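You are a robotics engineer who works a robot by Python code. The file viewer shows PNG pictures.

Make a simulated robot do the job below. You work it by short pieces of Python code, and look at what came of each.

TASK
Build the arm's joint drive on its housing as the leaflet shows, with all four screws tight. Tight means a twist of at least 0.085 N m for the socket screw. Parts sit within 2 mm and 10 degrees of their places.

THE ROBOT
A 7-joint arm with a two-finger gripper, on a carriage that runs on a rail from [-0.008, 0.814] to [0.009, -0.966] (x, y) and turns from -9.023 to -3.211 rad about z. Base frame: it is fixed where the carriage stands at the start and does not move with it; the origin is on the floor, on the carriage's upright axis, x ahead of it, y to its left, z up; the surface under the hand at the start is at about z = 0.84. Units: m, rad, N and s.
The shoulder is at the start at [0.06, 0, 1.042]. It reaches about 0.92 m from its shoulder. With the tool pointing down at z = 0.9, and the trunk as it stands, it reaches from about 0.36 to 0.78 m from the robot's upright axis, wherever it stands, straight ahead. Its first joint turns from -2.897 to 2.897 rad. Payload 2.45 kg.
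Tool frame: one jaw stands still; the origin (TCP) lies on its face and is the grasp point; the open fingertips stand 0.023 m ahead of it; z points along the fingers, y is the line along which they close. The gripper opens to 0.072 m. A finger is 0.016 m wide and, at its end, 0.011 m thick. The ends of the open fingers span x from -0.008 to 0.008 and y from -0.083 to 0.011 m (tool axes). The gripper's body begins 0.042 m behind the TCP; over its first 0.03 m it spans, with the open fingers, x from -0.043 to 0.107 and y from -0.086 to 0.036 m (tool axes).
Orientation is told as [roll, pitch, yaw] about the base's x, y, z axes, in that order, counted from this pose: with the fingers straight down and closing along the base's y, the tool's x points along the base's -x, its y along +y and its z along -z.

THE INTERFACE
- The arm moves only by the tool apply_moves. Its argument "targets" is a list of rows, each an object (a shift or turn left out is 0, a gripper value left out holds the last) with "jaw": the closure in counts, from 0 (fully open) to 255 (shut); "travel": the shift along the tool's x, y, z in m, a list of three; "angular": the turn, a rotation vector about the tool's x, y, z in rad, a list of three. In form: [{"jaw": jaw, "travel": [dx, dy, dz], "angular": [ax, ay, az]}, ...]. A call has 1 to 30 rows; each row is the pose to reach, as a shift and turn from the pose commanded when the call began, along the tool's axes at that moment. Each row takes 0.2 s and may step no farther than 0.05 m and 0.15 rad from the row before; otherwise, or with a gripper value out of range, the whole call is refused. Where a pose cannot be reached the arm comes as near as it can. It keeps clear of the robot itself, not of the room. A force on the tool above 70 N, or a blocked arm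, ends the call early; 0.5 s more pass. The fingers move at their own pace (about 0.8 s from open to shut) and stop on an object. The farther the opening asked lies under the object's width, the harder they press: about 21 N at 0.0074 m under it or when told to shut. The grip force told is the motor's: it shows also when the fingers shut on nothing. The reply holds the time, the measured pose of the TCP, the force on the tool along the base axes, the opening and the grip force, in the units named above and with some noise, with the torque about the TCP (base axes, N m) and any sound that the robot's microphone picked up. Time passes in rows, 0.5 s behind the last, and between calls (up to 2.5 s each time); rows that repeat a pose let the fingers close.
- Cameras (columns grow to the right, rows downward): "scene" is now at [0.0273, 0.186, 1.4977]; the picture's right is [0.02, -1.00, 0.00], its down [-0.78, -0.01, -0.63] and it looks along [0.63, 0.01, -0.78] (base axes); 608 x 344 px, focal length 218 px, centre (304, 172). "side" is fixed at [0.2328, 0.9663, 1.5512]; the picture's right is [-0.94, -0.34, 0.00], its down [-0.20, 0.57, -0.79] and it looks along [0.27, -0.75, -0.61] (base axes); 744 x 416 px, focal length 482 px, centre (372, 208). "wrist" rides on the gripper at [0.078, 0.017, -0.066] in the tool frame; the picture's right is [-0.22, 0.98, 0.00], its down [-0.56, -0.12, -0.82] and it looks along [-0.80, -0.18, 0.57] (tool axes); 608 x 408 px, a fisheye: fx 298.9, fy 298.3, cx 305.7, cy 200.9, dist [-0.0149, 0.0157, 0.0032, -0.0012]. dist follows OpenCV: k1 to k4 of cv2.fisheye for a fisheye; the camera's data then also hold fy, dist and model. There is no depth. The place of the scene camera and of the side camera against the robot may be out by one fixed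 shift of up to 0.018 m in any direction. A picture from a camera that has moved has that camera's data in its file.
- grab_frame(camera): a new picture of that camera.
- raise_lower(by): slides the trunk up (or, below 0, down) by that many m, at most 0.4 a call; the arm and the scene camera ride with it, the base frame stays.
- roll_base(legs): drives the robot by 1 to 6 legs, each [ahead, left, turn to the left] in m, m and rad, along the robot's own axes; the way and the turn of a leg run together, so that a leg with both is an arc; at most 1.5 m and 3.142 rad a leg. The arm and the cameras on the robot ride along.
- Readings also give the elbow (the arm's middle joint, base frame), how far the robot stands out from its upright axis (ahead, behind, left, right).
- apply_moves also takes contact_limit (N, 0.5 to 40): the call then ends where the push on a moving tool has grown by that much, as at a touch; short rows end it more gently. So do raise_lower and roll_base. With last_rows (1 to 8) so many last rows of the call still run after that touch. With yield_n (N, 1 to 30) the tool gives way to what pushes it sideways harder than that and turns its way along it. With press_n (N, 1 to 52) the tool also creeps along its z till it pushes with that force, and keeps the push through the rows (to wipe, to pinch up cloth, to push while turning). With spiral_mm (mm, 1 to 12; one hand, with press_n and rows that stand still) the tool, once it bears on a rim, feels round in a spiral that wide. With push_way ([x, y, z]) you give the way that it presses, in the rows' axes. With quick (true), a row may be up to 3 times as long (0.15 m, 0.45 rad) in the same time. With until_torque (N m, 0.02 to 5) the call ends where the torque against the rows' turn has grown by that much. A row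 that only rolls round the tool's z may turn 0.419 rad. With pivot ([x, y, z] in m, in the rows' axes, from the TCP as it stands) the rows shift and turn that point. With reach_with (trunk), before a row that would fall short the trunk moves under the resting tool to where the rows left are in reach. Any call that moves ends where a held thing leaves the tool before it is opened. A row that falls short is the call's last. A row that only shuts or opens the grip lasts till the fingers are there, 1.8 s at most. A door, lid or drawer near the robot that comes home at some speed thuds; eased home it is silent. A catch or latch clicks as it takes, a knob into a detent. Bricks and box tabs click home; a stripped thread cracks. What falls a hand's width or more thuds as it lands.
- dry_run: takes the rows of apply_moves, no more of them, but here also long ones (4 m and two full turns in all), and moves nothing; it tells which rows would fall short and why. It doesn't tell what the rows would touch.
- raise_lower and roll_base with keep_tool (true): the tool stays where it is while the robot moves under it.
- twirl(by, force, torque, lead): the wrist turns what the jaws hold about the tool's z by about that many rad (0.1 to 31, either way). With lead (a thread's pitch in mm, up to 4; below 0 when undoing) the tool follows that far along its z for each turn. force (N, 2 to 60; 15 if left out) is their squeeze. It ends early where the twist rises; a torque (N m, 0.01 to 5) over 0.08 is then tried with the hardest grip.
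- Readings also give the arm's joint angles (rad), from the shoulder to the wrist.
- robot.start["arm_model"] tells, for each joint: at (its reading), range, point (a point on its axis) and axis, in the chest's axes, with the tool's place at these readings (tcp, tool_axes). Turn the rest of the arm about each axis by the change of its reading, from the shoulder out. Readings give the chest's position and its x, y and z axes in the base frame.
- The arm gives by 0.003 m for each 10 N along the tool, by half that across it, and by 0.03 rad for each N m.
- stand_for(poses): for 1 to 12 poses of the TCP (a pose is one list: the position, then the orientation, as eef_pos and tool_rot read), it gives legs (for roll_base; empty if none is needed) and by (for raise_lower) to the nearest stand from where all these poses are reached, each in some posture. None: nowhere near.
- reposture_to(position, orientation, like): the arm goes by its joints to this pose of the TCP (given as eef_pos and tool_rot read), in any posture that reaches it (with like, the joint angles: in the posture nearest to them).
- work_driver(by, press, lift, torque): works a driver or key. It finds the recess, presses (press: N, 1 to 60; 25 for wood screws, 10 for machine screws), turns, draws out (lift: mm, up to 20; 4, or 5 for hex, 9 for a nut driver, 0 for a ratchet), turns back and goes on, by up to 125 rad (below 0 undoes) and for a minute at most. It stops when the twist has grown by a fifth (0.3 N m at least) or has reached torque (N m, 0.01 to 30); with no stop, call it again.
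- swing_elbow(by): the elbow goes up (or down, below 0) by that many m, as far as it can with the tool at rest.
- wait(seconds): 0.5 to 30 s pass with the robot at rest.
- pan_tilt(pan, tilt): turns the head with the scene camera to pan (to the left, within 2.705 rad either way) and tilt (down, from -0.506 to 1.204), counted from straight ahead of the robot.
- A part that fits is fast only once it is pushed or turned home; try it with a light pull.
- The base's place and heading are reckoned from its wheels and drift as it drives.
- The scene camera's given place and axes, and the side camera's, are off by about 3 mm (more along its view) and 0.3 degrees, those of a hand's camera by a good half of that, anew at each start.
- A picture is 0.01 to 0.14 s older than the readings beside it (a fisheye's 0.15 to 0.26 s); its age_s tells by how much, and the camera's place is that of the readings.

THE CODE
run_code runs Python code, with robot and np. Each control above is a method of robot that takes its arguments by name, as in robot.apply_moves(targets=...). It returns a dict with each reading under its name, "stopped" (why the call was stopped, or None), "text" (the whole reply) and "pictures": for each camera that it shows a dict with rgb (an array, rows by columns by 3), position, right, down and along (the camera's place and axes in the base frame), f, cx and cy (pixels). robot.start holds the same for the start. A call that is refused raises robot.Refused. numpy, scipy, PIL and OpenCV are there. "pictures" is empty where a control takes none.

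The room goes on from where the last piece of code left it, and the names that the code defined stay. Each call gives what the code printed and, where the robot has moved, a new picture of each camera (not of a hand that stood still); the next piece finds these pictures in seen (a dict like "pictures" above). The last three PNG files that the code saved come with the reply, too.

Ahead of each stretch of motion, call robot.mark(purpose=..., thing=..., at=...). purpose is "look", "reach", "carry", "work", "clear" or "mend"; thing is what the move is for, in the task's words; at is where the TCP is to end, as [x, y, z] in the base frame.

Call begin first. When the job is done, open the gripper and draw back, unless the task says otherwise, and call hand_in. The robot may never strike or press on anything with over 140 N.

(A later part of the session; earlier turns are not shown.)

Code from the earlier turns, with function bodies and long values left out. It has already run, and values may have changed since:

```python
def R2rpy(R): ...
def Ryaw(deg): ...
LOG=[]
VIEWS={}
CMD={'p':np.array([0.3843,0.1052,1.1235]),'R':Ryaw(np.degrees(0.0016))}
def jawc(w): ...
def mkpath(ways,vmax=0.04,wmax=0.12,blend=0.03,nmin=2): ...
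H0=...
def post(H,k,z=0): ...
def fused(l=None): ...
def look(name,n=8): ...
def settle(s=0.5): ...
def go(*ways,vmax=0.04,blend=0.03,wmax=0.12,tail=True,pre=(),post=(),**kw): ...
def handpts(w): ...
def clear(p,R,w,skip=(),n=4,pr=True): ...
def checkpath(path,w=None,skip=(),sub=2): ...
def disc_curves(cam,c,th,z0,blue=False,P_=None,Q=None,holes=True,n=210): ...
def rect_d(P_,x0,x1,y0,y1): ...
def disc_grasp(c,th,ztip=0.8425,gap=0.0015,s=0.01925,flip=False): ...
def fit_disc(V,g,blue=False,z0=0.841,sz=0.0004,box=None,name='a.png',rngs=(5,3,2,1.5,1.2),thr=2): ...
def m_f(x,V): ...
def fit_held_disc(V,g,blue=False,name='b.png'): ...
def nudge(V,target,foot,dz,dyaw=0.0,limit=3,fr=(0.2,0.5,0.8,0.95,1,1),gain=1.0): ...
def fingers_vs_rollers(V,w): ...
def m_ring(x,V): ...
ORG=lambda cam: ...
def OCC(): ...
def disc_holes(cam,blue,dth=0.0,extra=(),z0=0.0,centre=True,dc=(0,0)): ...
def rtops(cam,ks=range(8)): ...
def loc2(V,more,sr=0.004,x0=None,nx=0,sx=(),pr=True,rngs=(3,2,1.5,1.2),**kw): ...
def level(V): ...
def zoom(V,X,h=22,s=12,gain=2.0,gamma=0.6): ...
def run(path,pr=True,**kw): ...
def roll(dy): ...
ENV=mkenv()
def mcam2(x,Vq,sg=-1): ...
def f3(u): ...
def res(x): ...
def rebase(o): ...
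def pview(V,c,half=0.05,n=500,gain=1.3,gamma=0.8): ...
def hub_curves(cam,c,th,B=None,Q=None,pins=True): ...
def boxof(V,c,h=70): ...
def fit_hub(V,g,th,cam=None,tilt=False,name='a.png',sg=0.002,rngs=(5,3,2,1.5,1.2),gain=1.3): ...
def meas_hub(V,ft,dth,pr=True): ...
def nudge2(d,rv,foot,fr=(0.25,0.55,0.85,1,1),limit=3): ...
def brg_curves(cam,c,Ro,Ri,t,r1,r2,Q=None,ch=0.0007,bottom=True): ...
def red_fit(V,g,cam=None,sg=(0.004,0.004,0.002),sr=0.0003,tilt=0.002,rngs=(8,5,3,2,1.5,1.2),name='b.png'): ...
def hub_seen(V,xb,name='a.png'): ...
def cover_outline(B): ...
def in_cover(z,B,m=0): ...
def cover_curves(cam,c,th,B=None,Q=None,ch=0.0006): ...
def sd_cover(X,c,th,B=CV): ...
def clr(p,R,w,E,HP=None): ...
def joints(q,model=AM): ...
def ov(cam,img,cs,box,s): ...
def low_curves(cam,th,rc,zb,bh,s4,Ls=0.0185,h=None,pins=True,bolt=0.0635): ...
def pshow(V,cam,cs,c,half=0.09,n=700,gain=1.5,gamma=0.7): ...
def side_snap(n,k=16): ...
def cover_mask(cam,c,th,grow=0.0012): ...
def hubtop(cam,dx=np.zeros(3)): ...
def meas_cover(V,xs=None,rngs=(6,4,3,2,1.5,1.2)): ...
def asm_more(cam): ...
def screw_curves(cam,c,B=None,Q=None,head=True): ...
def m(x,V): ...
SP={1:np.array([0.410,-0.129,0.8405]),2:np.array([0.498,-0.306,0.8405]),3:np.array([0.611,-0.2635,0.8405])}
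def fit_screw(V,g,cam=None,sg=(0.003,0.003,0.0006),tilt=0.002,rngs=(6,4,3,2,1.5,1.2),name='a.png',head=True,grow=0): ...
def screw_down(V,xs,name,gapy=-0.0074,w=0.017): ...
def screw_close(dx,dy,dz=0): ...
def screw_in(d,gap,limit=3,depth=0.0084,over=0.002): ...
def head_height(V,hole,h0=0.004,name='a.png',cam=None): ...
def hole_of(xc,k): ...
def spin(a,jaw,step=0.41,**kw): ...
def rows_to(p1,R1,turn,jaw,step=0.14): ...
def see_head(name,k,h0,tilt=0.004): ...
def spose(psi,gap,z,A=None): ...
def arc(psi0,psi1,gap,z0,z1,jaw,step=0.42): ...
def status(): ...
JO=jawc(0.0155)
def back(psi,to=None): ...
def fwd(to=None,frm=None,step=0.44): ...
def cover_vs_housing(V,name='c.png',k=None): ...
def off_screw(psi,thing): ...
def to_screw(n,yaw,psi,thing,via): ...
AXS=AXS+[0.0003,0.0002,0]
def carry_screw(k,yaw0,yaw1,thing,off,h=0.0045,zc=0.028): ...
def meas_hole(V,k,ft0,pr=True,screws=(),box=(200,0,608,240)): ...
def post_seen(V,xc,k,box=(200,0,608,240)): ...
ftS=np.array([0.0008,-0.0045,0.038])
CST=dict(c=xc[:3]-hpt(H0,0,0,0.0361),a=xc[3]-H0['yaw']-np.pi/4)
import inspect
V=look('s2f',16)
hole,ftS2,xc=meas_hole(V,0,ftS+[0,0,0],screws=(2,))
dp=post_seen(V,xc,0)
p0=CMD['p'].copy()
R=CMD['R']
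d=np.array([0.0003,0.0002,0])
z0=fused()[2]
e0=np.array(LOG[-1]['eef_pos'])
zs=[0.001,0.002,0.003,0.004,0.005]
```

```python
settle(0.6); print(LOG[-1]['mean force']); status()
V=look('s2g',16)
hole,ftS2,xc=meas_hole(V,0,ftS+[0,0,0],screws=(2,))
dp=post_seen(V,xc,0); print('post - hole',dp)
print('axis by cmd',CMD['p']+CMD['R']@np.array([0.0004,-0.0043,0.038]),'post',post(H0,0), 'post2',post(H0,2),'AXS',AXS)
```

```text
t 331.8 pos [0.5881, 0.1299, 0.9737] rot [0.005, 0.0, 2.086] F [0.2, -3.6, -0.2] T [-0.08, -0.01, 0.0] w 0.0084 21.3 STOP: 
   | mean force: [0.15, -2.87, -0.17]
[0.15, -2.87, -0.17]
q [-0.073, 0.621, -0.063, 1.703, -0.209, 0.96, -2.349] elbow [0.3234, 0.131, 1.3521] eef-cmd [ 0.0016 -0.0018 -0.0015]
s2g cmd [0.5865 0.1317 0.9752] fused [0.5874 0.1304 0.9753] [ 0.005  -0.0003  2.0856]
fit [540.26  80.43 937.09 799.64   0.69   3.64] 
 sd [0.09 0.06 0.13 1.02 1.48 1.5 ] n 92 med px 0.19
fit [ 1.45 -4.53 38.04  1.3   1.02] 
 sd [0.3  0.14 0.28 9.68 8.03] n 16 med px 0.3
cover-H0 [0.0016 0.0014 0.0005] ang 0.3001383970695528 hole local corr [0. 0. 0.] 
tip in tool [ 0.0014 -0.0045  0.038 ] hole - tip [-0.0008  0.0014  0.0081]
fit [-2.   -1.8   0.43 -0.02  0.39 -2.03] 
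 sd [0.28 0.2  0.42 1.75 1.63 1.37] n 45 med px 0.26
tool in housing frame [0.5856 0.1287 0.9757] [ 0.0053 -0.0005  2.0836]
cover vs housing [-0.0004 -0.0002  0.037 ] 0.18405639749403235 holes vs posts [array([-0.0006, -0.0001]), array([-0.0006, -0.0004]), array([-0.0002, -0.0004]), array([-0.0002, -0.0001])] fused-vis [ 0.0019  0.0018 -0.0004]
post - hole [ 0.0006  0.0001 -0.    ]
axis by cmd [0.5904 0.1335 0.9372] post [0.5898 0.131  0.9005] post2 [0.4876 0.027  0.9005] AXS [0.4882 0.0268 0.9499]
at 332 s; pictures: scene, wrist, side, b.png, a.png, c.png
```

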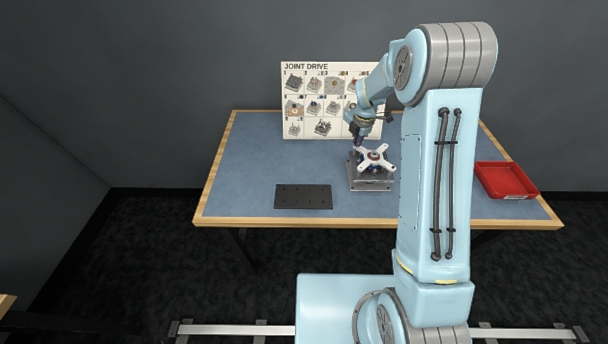

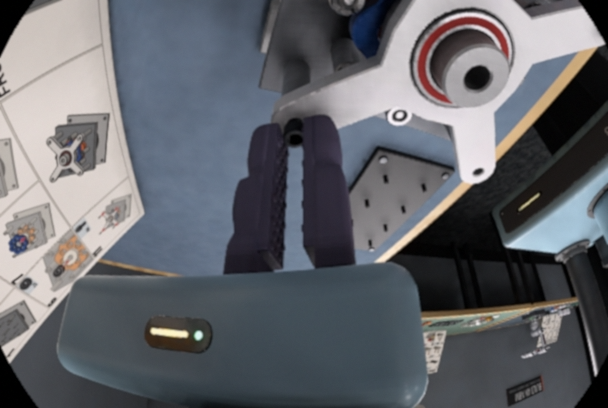

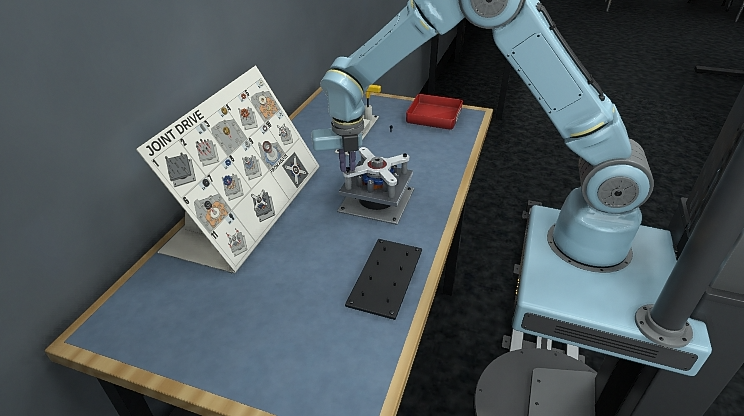

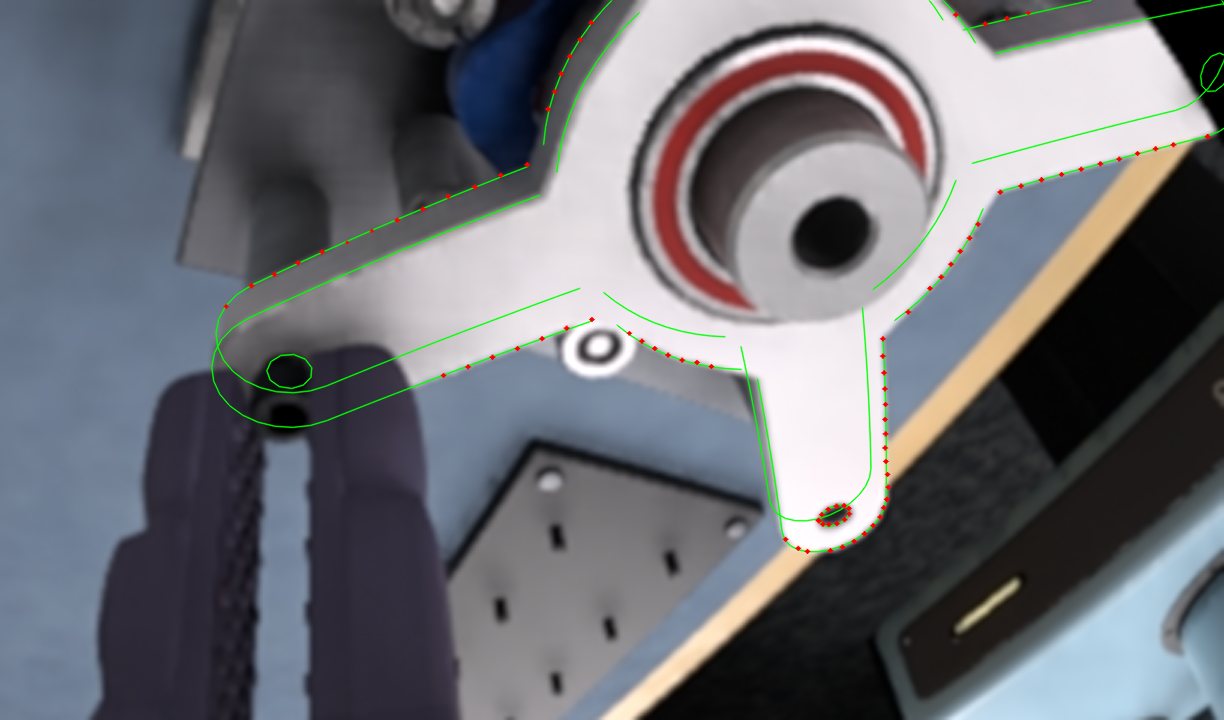

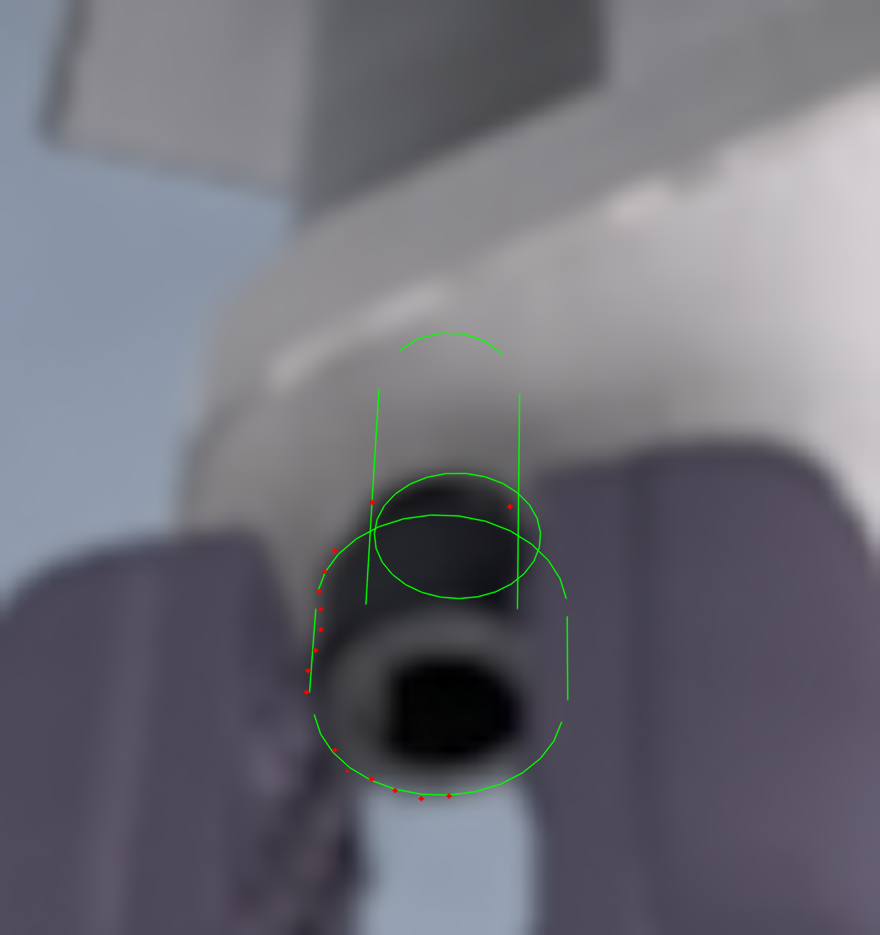

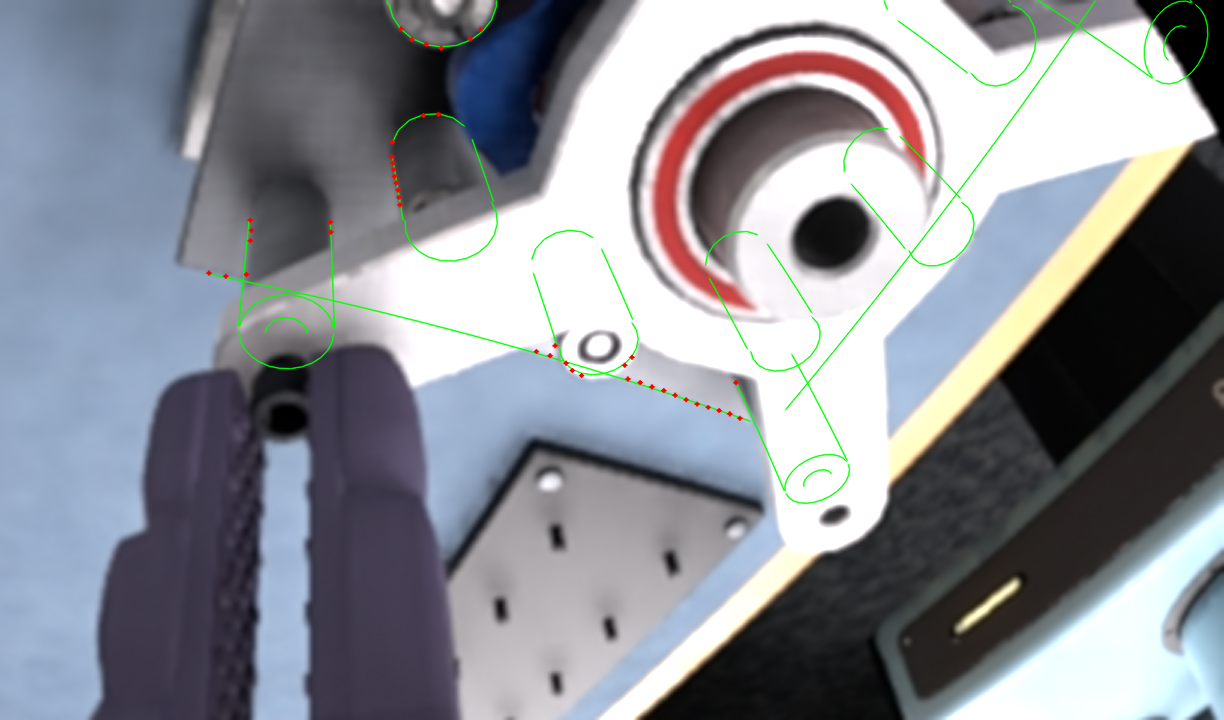

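```python
AX1=AXS.copy()
AXS=np.array([0.5905,0.1322,0.95]); PA=np.radians(120); PB=PA-4.3
robot.mark(purpose='work',thing='second screw',at=list(spose(PB,0,0.9712)[0]))
def first_stroke(z0,fx=0.0005,dz=0.0012):
    a=arc(PA,PB,0,z0-0.0003,z0-dz,255,step=0.42)
    a=[(p-R@np.array([fx,0,0]),R,j) for p,R,j in a]
    return a+[a[-1]]
path=first_stroke(CMD['p'][2]); print(path[0][0],path[-1][0], checkpath(path,w=0.009,skip=('table','cover','s1','s2')))
r=run(path,quick=True); status()
p,R=CMD['p'].copy(),CMD['R'].copy()
r=run([(p+[0,0,z],R,255) for z in (0.0008,0.0016,0.0024)],contact_limit=3); status()
```

```text
path clearance (14.4, 'mov', 'post0', 10, array([0.594, 0.129, 0.974]))
[0.5862 0.1321 0.9748] [0.5937 0.1292 0.974 ] 14.4
t 334.5 pos [0.5955, 0.1288, 0.9745] rot [-0.002, 0.001, -2.213] F [1.6, -2.7, 2.1] T [-0.02, -0.02, 0.0] w 0.0084 20.7 STOP: 
q [-0.723, 1.016, -1.234, 1.681, 0.6, 1.457, 1.033] elbow [0.3481, 0.3181, 1.2474] eef-cmd [ 0.0018 -0.0004  0.0005]
t 335.8 pos [0.5955, 0.1288, 0.9745] rot [-0.004, 0.001, -2.211] F [-0.6, 0.2, -0.2] T [0.01, 0.01, 0.01] w 0.0084 21.1 STOP: stopped in row 3: the force on the tool changed by as much as was asked; the commanded pose now lies on the row's line, as far along as the tool got
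q [-0.721, 1.014, -1.232, 1.679, 0.597, 1.459, 1.031] elbow [0.3454, 0.3185, 1.2459] eef-cmd [ 0.0018 -0.0004 -0.0002]
at 336 s; pictures: scene, wrist, side
```

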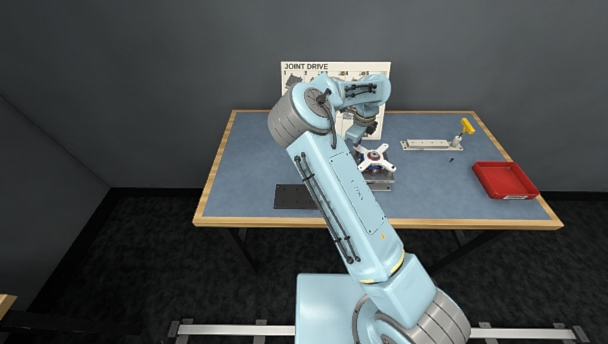

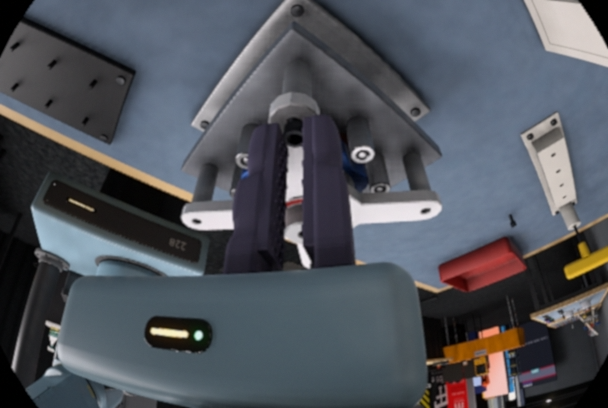

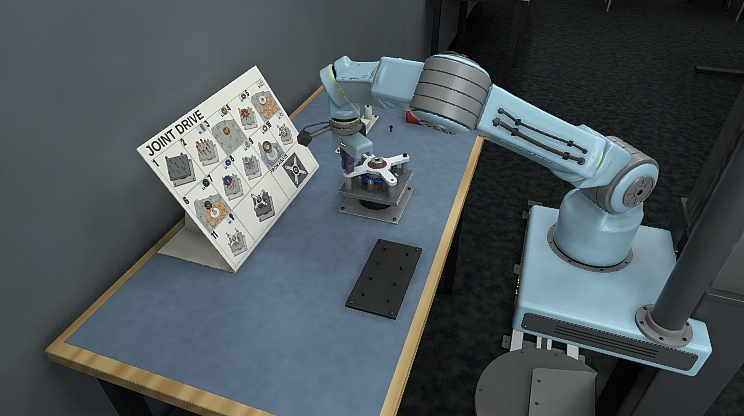

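```python
AXS=np.array([0.5906,0.1319,0.95])
def cycle(z0,z1,to=None,psi=None):
    psi=PB if psi is None else psi; to=PB if to is None else to
    p,R=CMD['p'].copy(),CMD['R'].copy(); zb=max(z0,0.9728)+0.0005
    path=[(p,R,JO),(*spose(psi,0.003,zb),JO)]+arc(psi,PA,0.003,zb,zb,JO,step=0.44)
    a=arc(PA,to,0,z0,z1,255,step=0.44)
    return path+[(*spose(PA,0.0002,z0),JO),(*spose(PA,0.0002,z0),255)]+a+[a[-1]]
for z0,z1 in ((0.9735,0.9726),(0.9726,0.9717)):
    path=cycle(z0,z1); print(len(path))
    r=run(path,quick=True); status()
    if r['stopped']: break
```

```text
25
t 341.5 pos [0.5956, 0.1292, 0.9713] rot [-0.011, -0.002, -2.214] F [-7.4, 3.0, 0.1] T [0.07, 0.14, 0.0] w 0.0084 21.2 STOP: 
q [-0.71, 1.011, -1.213, 1.672, 0.588, 1.452, 1.045] elbow [0.3493, 0.3149, 1.2457] eef-cmd [ 0.0015 -0.0001 -0.0013]
25
t 347.6 pos [0.5972, 0.1302, 0.97] rot [-0.006, 0.004, -2.213] F [-2.5, 2.2, 0.5] T [0.07, 0.04, -0.03] w 0.0084 21.5 STOP: 
q [-0.71, 1.002, -1.204, 1.677, 0.592, 1.436, 1.052] elbow [0.3466, 0.3129, 1.2492] eef-cmd [ 0.0031  0.0009 -0.0017]
at 348 s; pictures: scene, wrist, side
```

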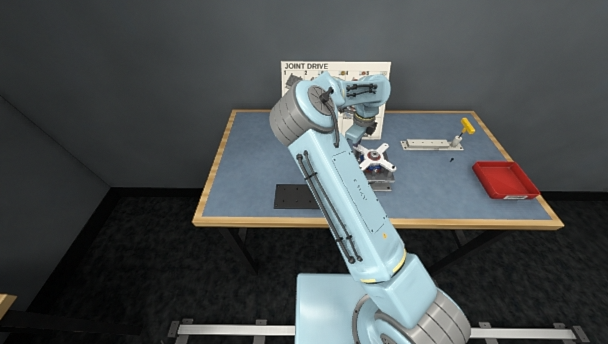

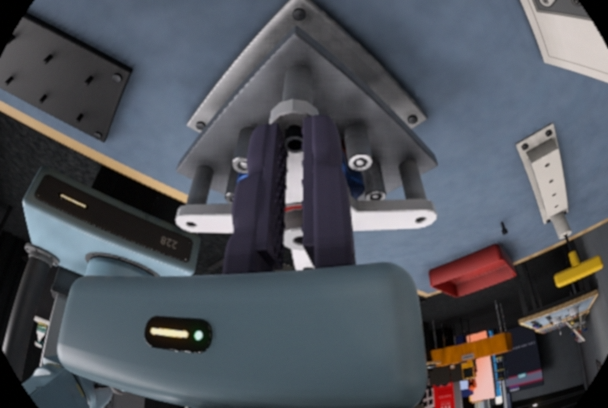

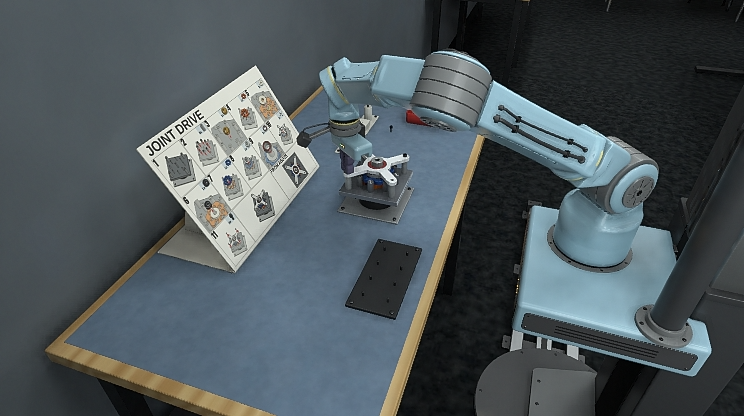

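```python
see_head('s2h',0,0.003)
```

```text
s2h cmd [0.5941 0.1293 0.9717] fused [0.5949 0.1296 0.9714] [-0.0062  0.0033 -2.2137]
fit [536.7   82.21 936.89 754.35  -4.92   4.16  31.9   22.2    8.4   11.     3.14] 
 sd [0.11 0.1  0.08 0.98 1.16 1.33 0.02 0.02 0.02 0.02 0.02] n 108 med px 0.23
head underside over cover 2.75 mm side [ 0.0004 -0.0005]
head underside in tool [-0.0012 -0.0049  0.0238] cover [-0.002   0.0032  0.0364] -2.294352666176401
at 348 s; pictures: b.png, a.png
```

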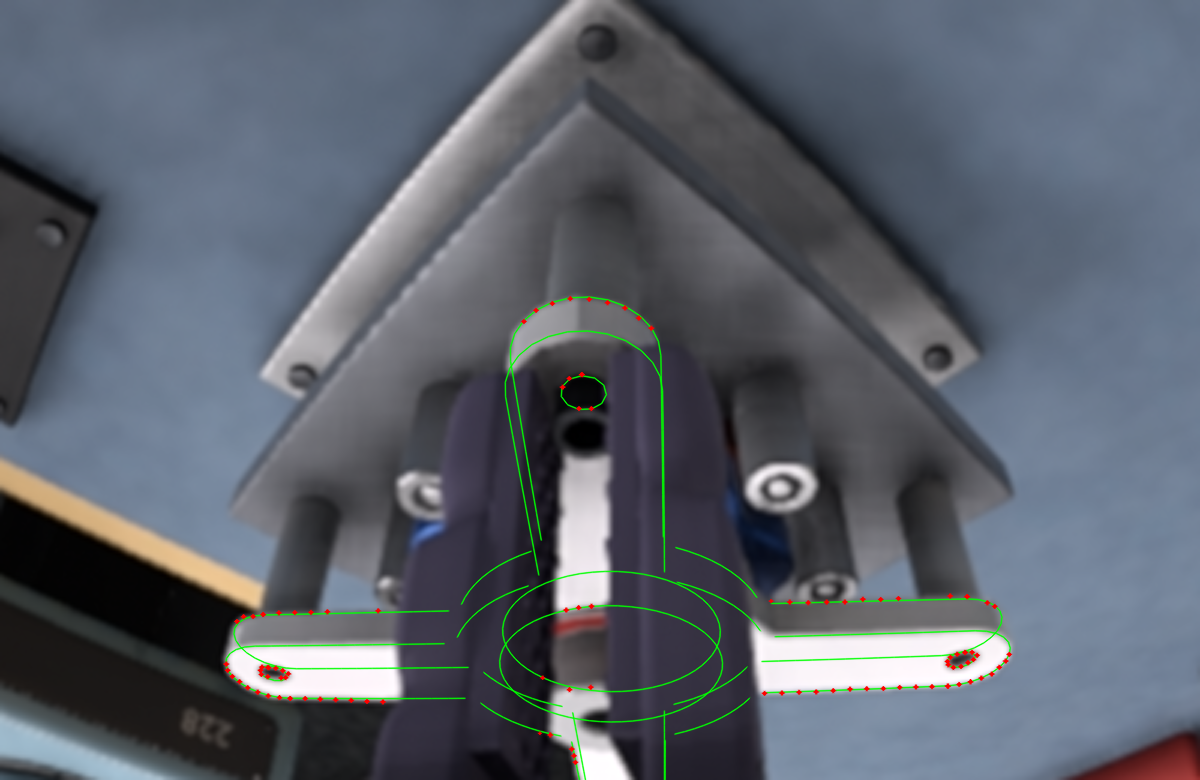

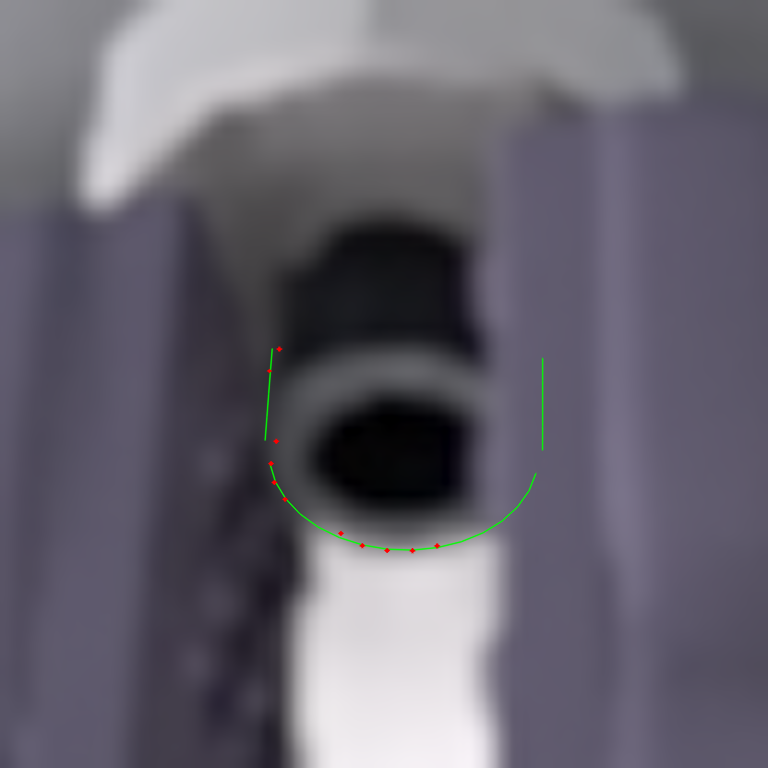

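```python
V=VIEWS['s2h']; print(V['fp'], R2rpy(V['fp'][1]), LOG[-1]['tool_rot'])
x=cover_vs_housing(V)
```

```text
(array([0.5949, 0.1296, 0.9714]), array([[ 0.5995,  0.8004, -0.003 ],
       [ 0.8004, -0.5995,  0.0063],
       [ 0.0033, -0.0062, -1.    ]])) [-0.0062  0.0033 -2.2137] [-0.006, 0.004, -2.213]
fit [536.7   82.21 936.89 754.35  -4.92   4.16  31.9   22.2    8.4   11.     3.14] 
 sd [0.11 0.1  0.08 0.98 1.16 1.33 0.02 0.02 0.02 0.02 0.02] n 108 med px 0.23
fit [ -4.04   2.38   1.    -0.56 -12.21  43.44] 
 sd [0.38 0.24 0.3  1.55 2.57 0.62] n 161 med px 0.19
tool in housing frame [0.594  0.1294 0.9717] [ 0.0041  0.0099 -2.1702]
cover vs housing [-0.0004  0.0005  0.036 ] 0.1982484657023349 holes vs posts [array([-0.0006,  0.0007]), array([-0.0006,  0.0004]), array([-0.0003,  0.0004]), array([-0.0003,  0.0007])]
at 348 s; pictures: t.png, c.png
```

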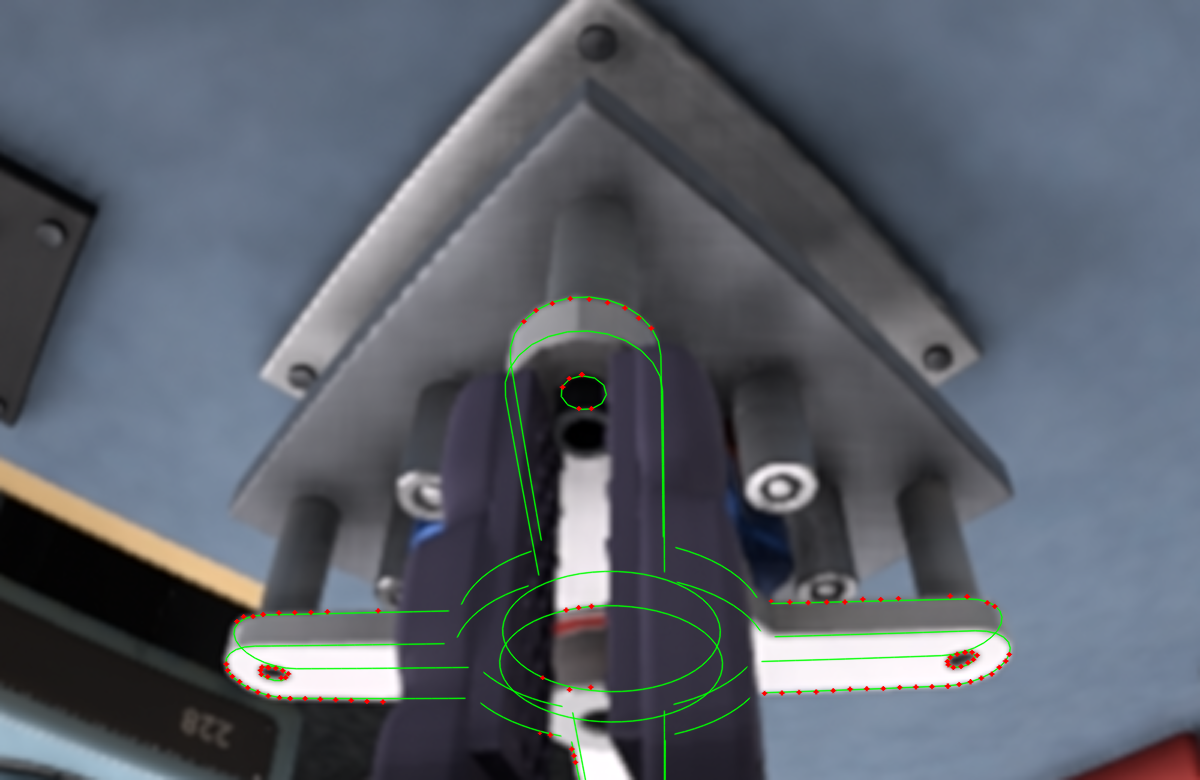

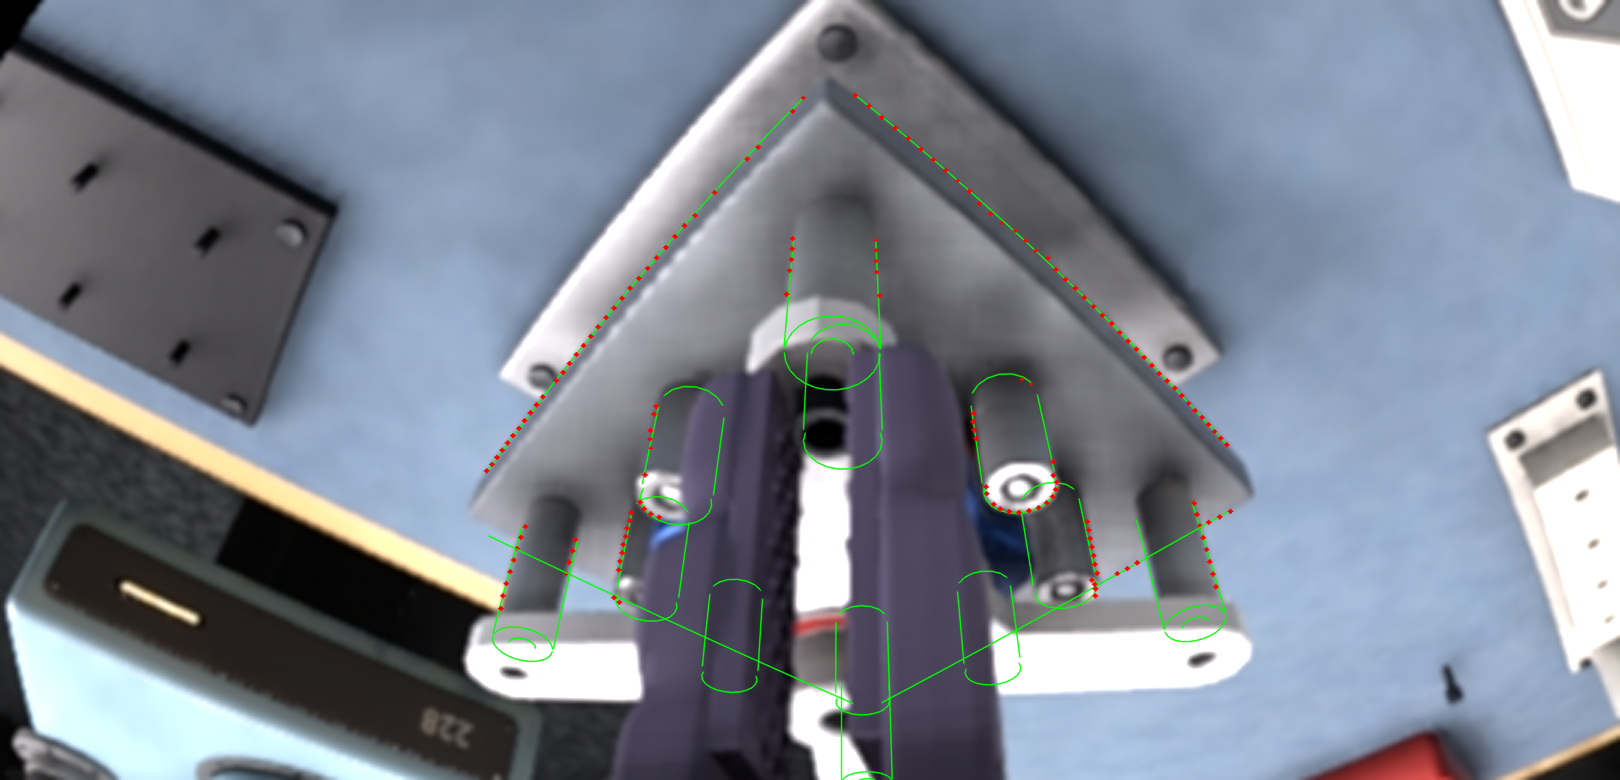

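```python
AXS=np.array([0.5903,0.1320,0.95])
for z0,z1,to in ((0.9720,0.9714,PB),(0.9716,0.9712,PB),(0.9714,0.9711,PA-3.4)):
    path=cycle(z0,z1,to=to)
    r=run(path,quick=True); status()
    if r['stopped']: break
settle(0.6)
V,c,h=see_head('s2i',0,0.0005)
```

```text
t 353.5 pos [0.595, 0.1293, 0.971] rot [-0.003, 0.0, -2.211] F [2.6, 2.1, 0.2] T [-0.01, -0.02, -0.02] w 0.0087 20.6 STOP: 
q [-0.714, 1.004, -1.208, 1.679, 0.593, 1.435, 1.049] elbow [0.3463, 0.316, 1.2503] eef-cmd [ 0.0012 -0.0001 -0.0004]
t 359.2 pos [0.5956, 0.1278, 0.971] rot [-0.003, 0.005, -2.213] F [1.9, 0.8, 1.4] T [0.05, -0.01, -0.02] w 0.0087 20.2 STOP: 
q [-0.716, 1.009, -1.211, 1.682, 0.604, 1.435, 1.047] elbow [0.3473, 0.3188, 1.2465] eef-cmd [ 0.0018 -0.0016 -0.0002]
t 364.7 pos [0.5951, 0.1338, 0.9698] rot [-0.002, 0.004, -1.316] F [-5.4, 5.1, -0.2] T [0.06, 0.1, -0.05] w 0.0087 20.7 STOP: 
q [-0.625, 0.862, -0.965, 1.676, 0.463, 1.241, 0.368] elbow [0.3395, 0.278, 1.2893] eef-cmd [ 0.0007  0.0007 -0.0013]
t 365.3 pos [0.5951, 0.1337, 0.9698] rot [-0.004, 0.005, -1.318] F [-4.4, 3.3, -0.6] T [0.11, 0.1, -0.02] w 0.0087 20.9 STOP: 
   | mean force: [-4.77, 3.58, 0.04]
s2i cmd [0.5944 0.1331 0.9711] fused [0.5949 0.1337 0.9706] [-0.0031  0.0064 -1.3195]
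fit [538.57  79.57 936.6  799.96  -2.5   -0.84  31.9   22.21   8.4   11.01   3.14] 
 sd [0.07 0.11 0.09 0.89 0.82 1.19 0.02 0.02 0.02 0.02 0.02] n 149 med px 0.24
head underside over cover 1.37 mm side [ 0.0009 -0.0001]
head underside in tool [-0.0008 -0.0048  0.0243] cover [-0.0001  0.0006  0.0361] 0.3189388540688327
at 365 s; pictures: scene, wrist, side, b.png, a.png
```

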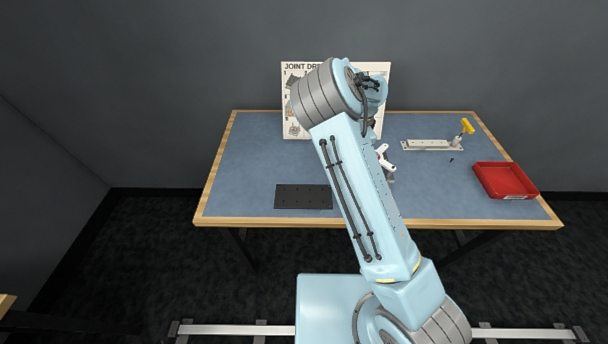

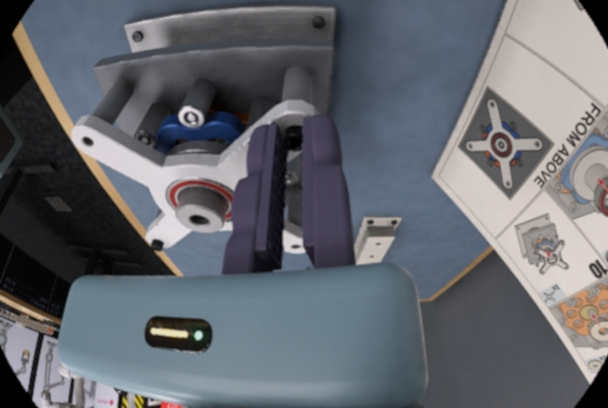

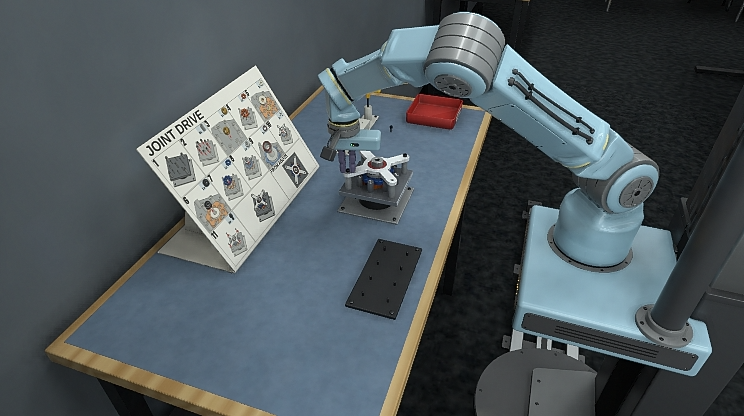

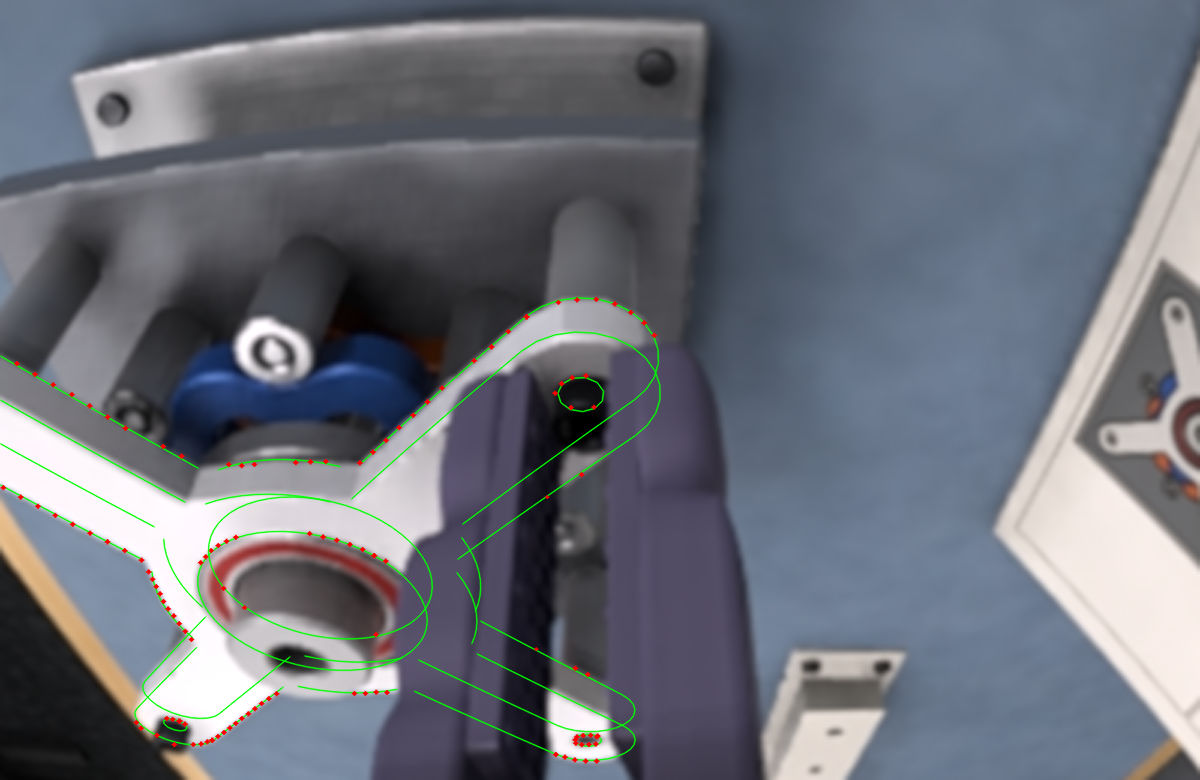

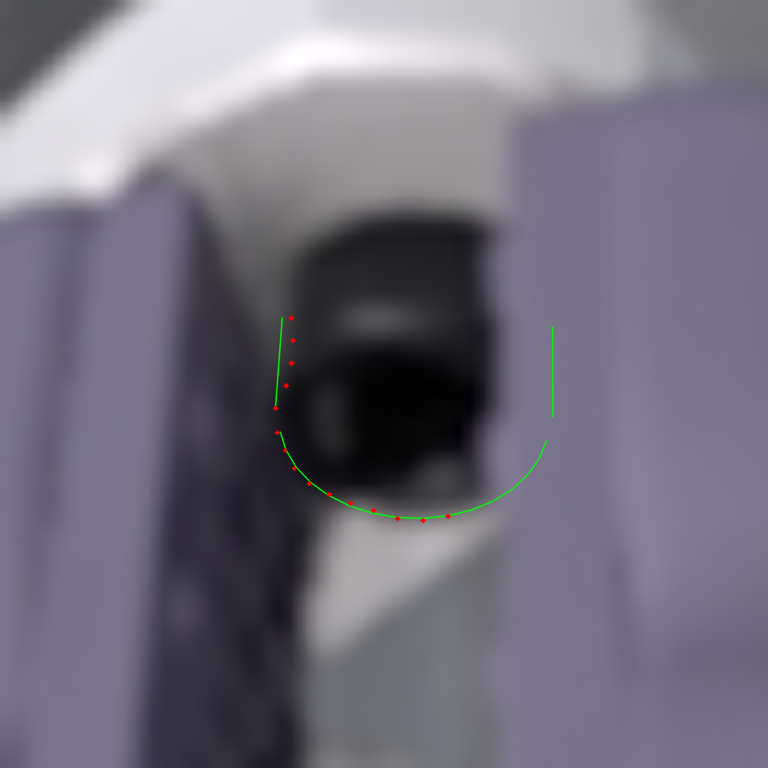

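```python
AX2=AXS.copy(); ZT_=0.9712
print(SP, [k for k in ENV])
ENV.pop('s2',None)
for j,nm in ((2,'h1'),(0,'h2')):
    ENV[nm]=(lambda c: (lambda P: np.maximum(np.linalg.norm(P[:,:2]-c,axis=1)-0.0045,P[:,2]-0.9525)))(post(H0,j)[:2].copy())
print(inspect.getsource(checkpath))
def to_screw(n,yaw,psi,thing,skip=(),zt=1.0):
    pre=off_screw(psi,'screw in its hole'); run(pre)
    Rs=Ryaw(yaw); pg=SP[n]-Rs@np.array([0.0004,-0.0074,0.038]); ph=pg+[0,0,0.0115]; p0=CMD['p'].copy(); y0=np.degrees(psi); u=(ph-p0)*[1,1,0]; u/=np.linalg.norm(u)
    ways=[(p0+[0,0,0.03],Ryaw(y0+0.08*(yaw-y0)),JO),(np.r_[(p0+(ph-p0)*0.5)[:2],zt],Ryaw(y0+0.55*(yaw-y0)),jawc(0.017)),(ph-u*0.012+[0,0,0.05],Rs,jawc(0.017)),(ph,Rs)]
    path=mkpath(ways,vmax=0.04,blend=0.02,wmax=0.145); print(len(path)); c=checkpath(path,skip=('table','cover','s1')+tuple(skip)); assert c>3
    robot.mark(purpose='reach',thing=thing,at=list(pg))
    r=go(*ways,blend=0.02,wmax=0.145); settle(0.8); status()
# test without moving
psi=PA-3.4; yaw=10; p0=spose(psi,0.003,ZT_+0.002)[0]; Rs=Ryaw(yaw); pg=SP[3]-Rs@np.array([0.0004,-0.0074,0.038]); ph=pg+[0,0,0.0115]
print(pg, clear(ph,Rs,0.017) if False else '')
to_screw(3,10,psi,'third screw',skip=('h2',),zt=0.995)
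V=look('s3a',16); xs=fit_screw(V,SP[3])
```

```text
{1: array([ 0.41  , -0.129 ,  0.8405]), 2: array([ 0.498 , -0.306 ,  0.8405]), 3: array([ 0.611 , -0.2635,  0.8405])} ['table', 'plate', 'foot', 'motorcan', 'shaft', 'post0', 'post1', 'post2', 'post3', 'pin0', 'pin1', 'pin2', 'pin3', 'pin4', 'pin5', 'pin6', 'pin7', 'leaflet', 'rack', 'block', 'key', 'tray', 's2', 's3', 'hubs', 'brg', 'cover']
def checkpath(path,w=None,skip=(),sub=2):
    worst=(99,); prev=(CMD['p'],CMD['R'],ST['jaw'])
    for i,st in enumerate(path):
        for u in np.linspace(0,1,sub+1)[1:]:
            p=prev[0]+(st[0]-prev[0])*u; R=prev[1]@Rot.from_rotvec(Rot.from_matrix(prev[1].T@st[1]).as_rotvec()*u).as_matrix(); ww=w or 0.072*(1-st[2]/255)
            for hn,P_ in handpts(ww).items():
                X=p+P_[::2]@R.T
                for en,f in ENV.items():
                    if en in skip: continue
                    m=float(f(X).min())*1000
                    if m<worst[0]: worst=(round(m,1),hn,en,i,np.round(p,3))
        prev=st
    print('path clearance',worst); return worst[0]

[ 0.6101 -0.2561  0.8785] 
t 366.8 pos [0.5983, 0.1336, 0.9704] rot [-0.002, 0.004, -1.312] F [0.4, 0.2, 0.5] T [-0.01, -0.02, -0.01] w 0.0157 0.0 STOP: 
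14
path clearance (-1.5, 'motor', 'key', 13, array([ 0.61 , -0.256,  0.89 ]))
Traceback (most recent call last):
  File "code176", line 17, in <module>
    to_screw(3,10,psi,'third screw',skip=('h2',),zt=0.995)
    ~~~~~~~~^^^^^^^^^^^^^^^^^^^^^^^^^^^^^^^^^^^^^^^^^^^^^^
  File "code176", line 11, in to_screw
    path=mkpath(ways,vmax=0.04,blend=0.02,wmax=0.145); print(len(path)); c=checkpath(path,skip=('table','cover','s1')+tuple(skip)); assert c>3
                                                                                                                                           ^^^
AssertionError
at 367 s; pictures: scene, wrist, side
```

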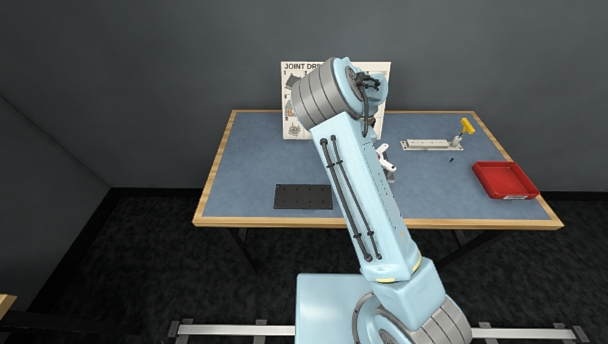

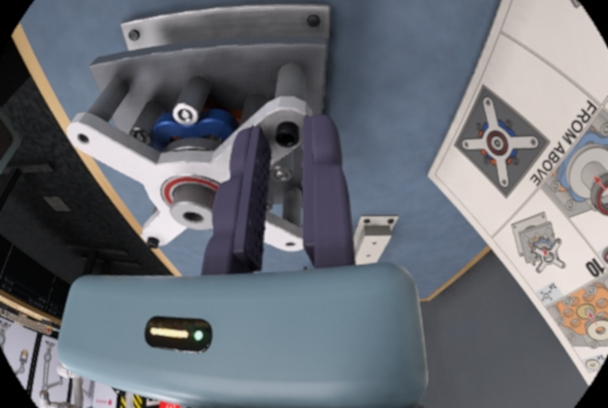

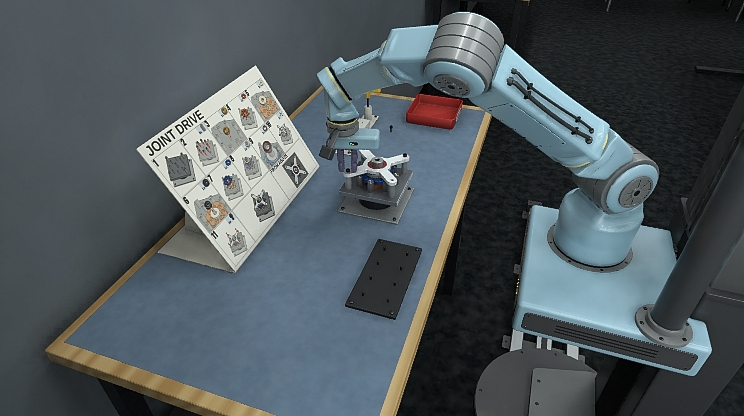

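```python
def worst(p,R,w,skip=('table',)):
    out=[]
    for hn,P_ in handpts(w).items():
        X=p+P_@R.T
        for en,f in ENV.items():
            if en in skip: continue
            out.append((round(float(f(X).min())*1000,1),hn,en))
    return sorted(out)[:3]
for yaw in range(-90,131,15):
    Rs=Ryaw(yaw); pg=SP[3]-Rs@np.array([0.0004,-0.0074,0.038]); print(yaw,worst(pg,Rs,0.017,('table','s3')))
print({k:(v.min(0).round(3),v.max(0).round(3)) for k,v in handpts(0.017).items()})
```

```text
-90 [(15.1, 'motor', 'key'), (22.0, 'wrist', 'key'), (23.2, 'body', 'key')]
-75 [(11.2, 'motor', 'key'), (23.6, 'wrist', 'key'), (29.0, 'body', 'key')]
-60 [(18.6, 'motor', 'key'), (25.2, 'wrist', 'key'), (36.6, 'body', 'key')]
-45 [(22.0, 'motor', 'key'), (27.1, 'wrist', 'key'), (40.0, 'body', 'key')]
-30 [(21.0, 'motor', 'key'), (29.1, 'wrist', 'key'), (39.0, 'body', 'key')]
-15 [(15.5, 'motor', 'key'), (30.8, 'wrist', 'key'), (33.5, 'body', 'key')]
0 [(6.1, 'motor', 'key'), (24.1, 'body', 'key'), (32.6, 'wrist', 'key')]
15 [(1.9, 'motor', 'key'), (8.4, 'body', 'key'), (33.6, 'wrist', 'key')]
30 [(-7.9, 'body', 'key'), (10.2, 'motor', 'key'), (34.7, 'wrist', 'key')]
45 [(-8.0, 'body', 'key'), (23.2, 'motor', 'key'), (34.9, 'wrist', 'key')]
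60 [(-7.6, 'body', 'key'), (35.0, 'wrist', 'key'), (37.8, 'motor', 'key')]
75 [(-2.8, 'body', 'key'), (34.5, 'wrist', 'key'), (39.6, 'mov', 'key')]
90 [(15.9, 'body', 'key'), (33.6, 'wrist', 'key'), (42.5, 'mov', 'key')]
105 [(29.7, 'body', 'key'), (32.3, 'wrist', 'key'), (40.1, 'cam', 'key')]
120 [(21.8, 'cam', 'key'), (30.8, 'wrist', 'key'), (37.4, 'body', 'key')]
{'fix': (array([-0.01 ,  0.   , -0.042]), array([0.01 , 0.016, 0.023])), 'mov': (array([-0.011, -0.036, -0.042]), array([ 0.011, -0.017,  0.023])), 'body': (array([-0.025, -0.086, -0.078]), array([ 0.025,  0.027, -0.042])), 'motor': (array([-0.043, -0.06 , -0.085]), array([-0.025,  0.027, -0.042])), 'wrist': (array([-0.052, -0.052, -0.226]), array([ 0.052,  0.052, -0.076])), 'cam': (array([ 0.022, -0.003, -0.103]), array([ 0.114,  0.04 , -0.051]))}
at 367 s; pictures: none, as the robot has not moved
```

```python
def to_screw2(n,yaw,psi,thing,skip=(),zt=1.0):
    Rs=Ryaw(yaw); pg=SP[n]-Rs@np.array([0.0004,-0.0074,0.038]); ph=pg+[0,0,0.0115]; p0=CMD['p'].copy(); y0=np.degrees(psi); u=(ph-p0)*[1,1,0]; u/=np.linalg.norm(u)
    ways=[(p0+[0,0,0.03],Ryaw(y0+0.08*(yaw-y0)),JO),(np.r_[(p0+(ph-p0)*0.5)[:2],zt],Ryaw(y0+0.55*(yaw-y0)),jawc(0.017)),(ph-u*0.012+[0,0,0.05],Rs,jawc(0.017)),(ph,Rs)]
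    path=mkpath(ways,vmax=0.04,blend=0.02,wmax=0.145); print(len(path)); c=checkpath(path,skip=('table','cover','s1')+tuple(skip)); assert c>3
    robot.mark(purpose='reach',thing=thing,at=list(pg))
    r=go(*ways,blend=0.02,wmax=0.145); settle(0.8); status()
to_screw2(3,-38,PA-3.4,'third screw',skip=('h2',),zt=0.995)
V=look('s3a',16); xs=fit_screw(V,SP[3])
```

```text
14
path clearance (7.9, 'fix', 's3', 13, array([ 0.616, -0.258,  0.89 ]))
t 370.5 pos [0.616, -0.2573, 0.8903] rot [-0.001, 0.006, -0.665] F [0.9, -0.7, -0.4] T [-0.02, -0.01, 0.01] w 0.0157 0.0 STOP: 
t 371.3 pos [0.6161, -0.2573, 0.8905] rot [-0.001, 0.006, -0.665] F [-0.4, -0.2, 0.1] T [-0.02, 0.03, 0.0] w 0.0157 0.0 STOP: 
   | mean force: [0.16, -0.04, 0.1]
q [0.332, 1.138, -0.614, 1.047, 0.243, 1.33, -0.623] elbow [0.413, -0.03, 1.1869] eef-cmd [0.0002 0.0006 0.0005]
s3a cmd [ 0.6159 -0.2579  0.89  ] fused [ 0.6155 -0.2581  0.8906] [-0.0007  0.0049 -0.6666]
fit [ 612.06 -262.69  840.72    0.09   -0.86] 
 sd [0.17 0.25 0.38 1.93 1.89] n 37 med px 0.19
at 371 s; pictures: scene, wrist, side, a.png
```

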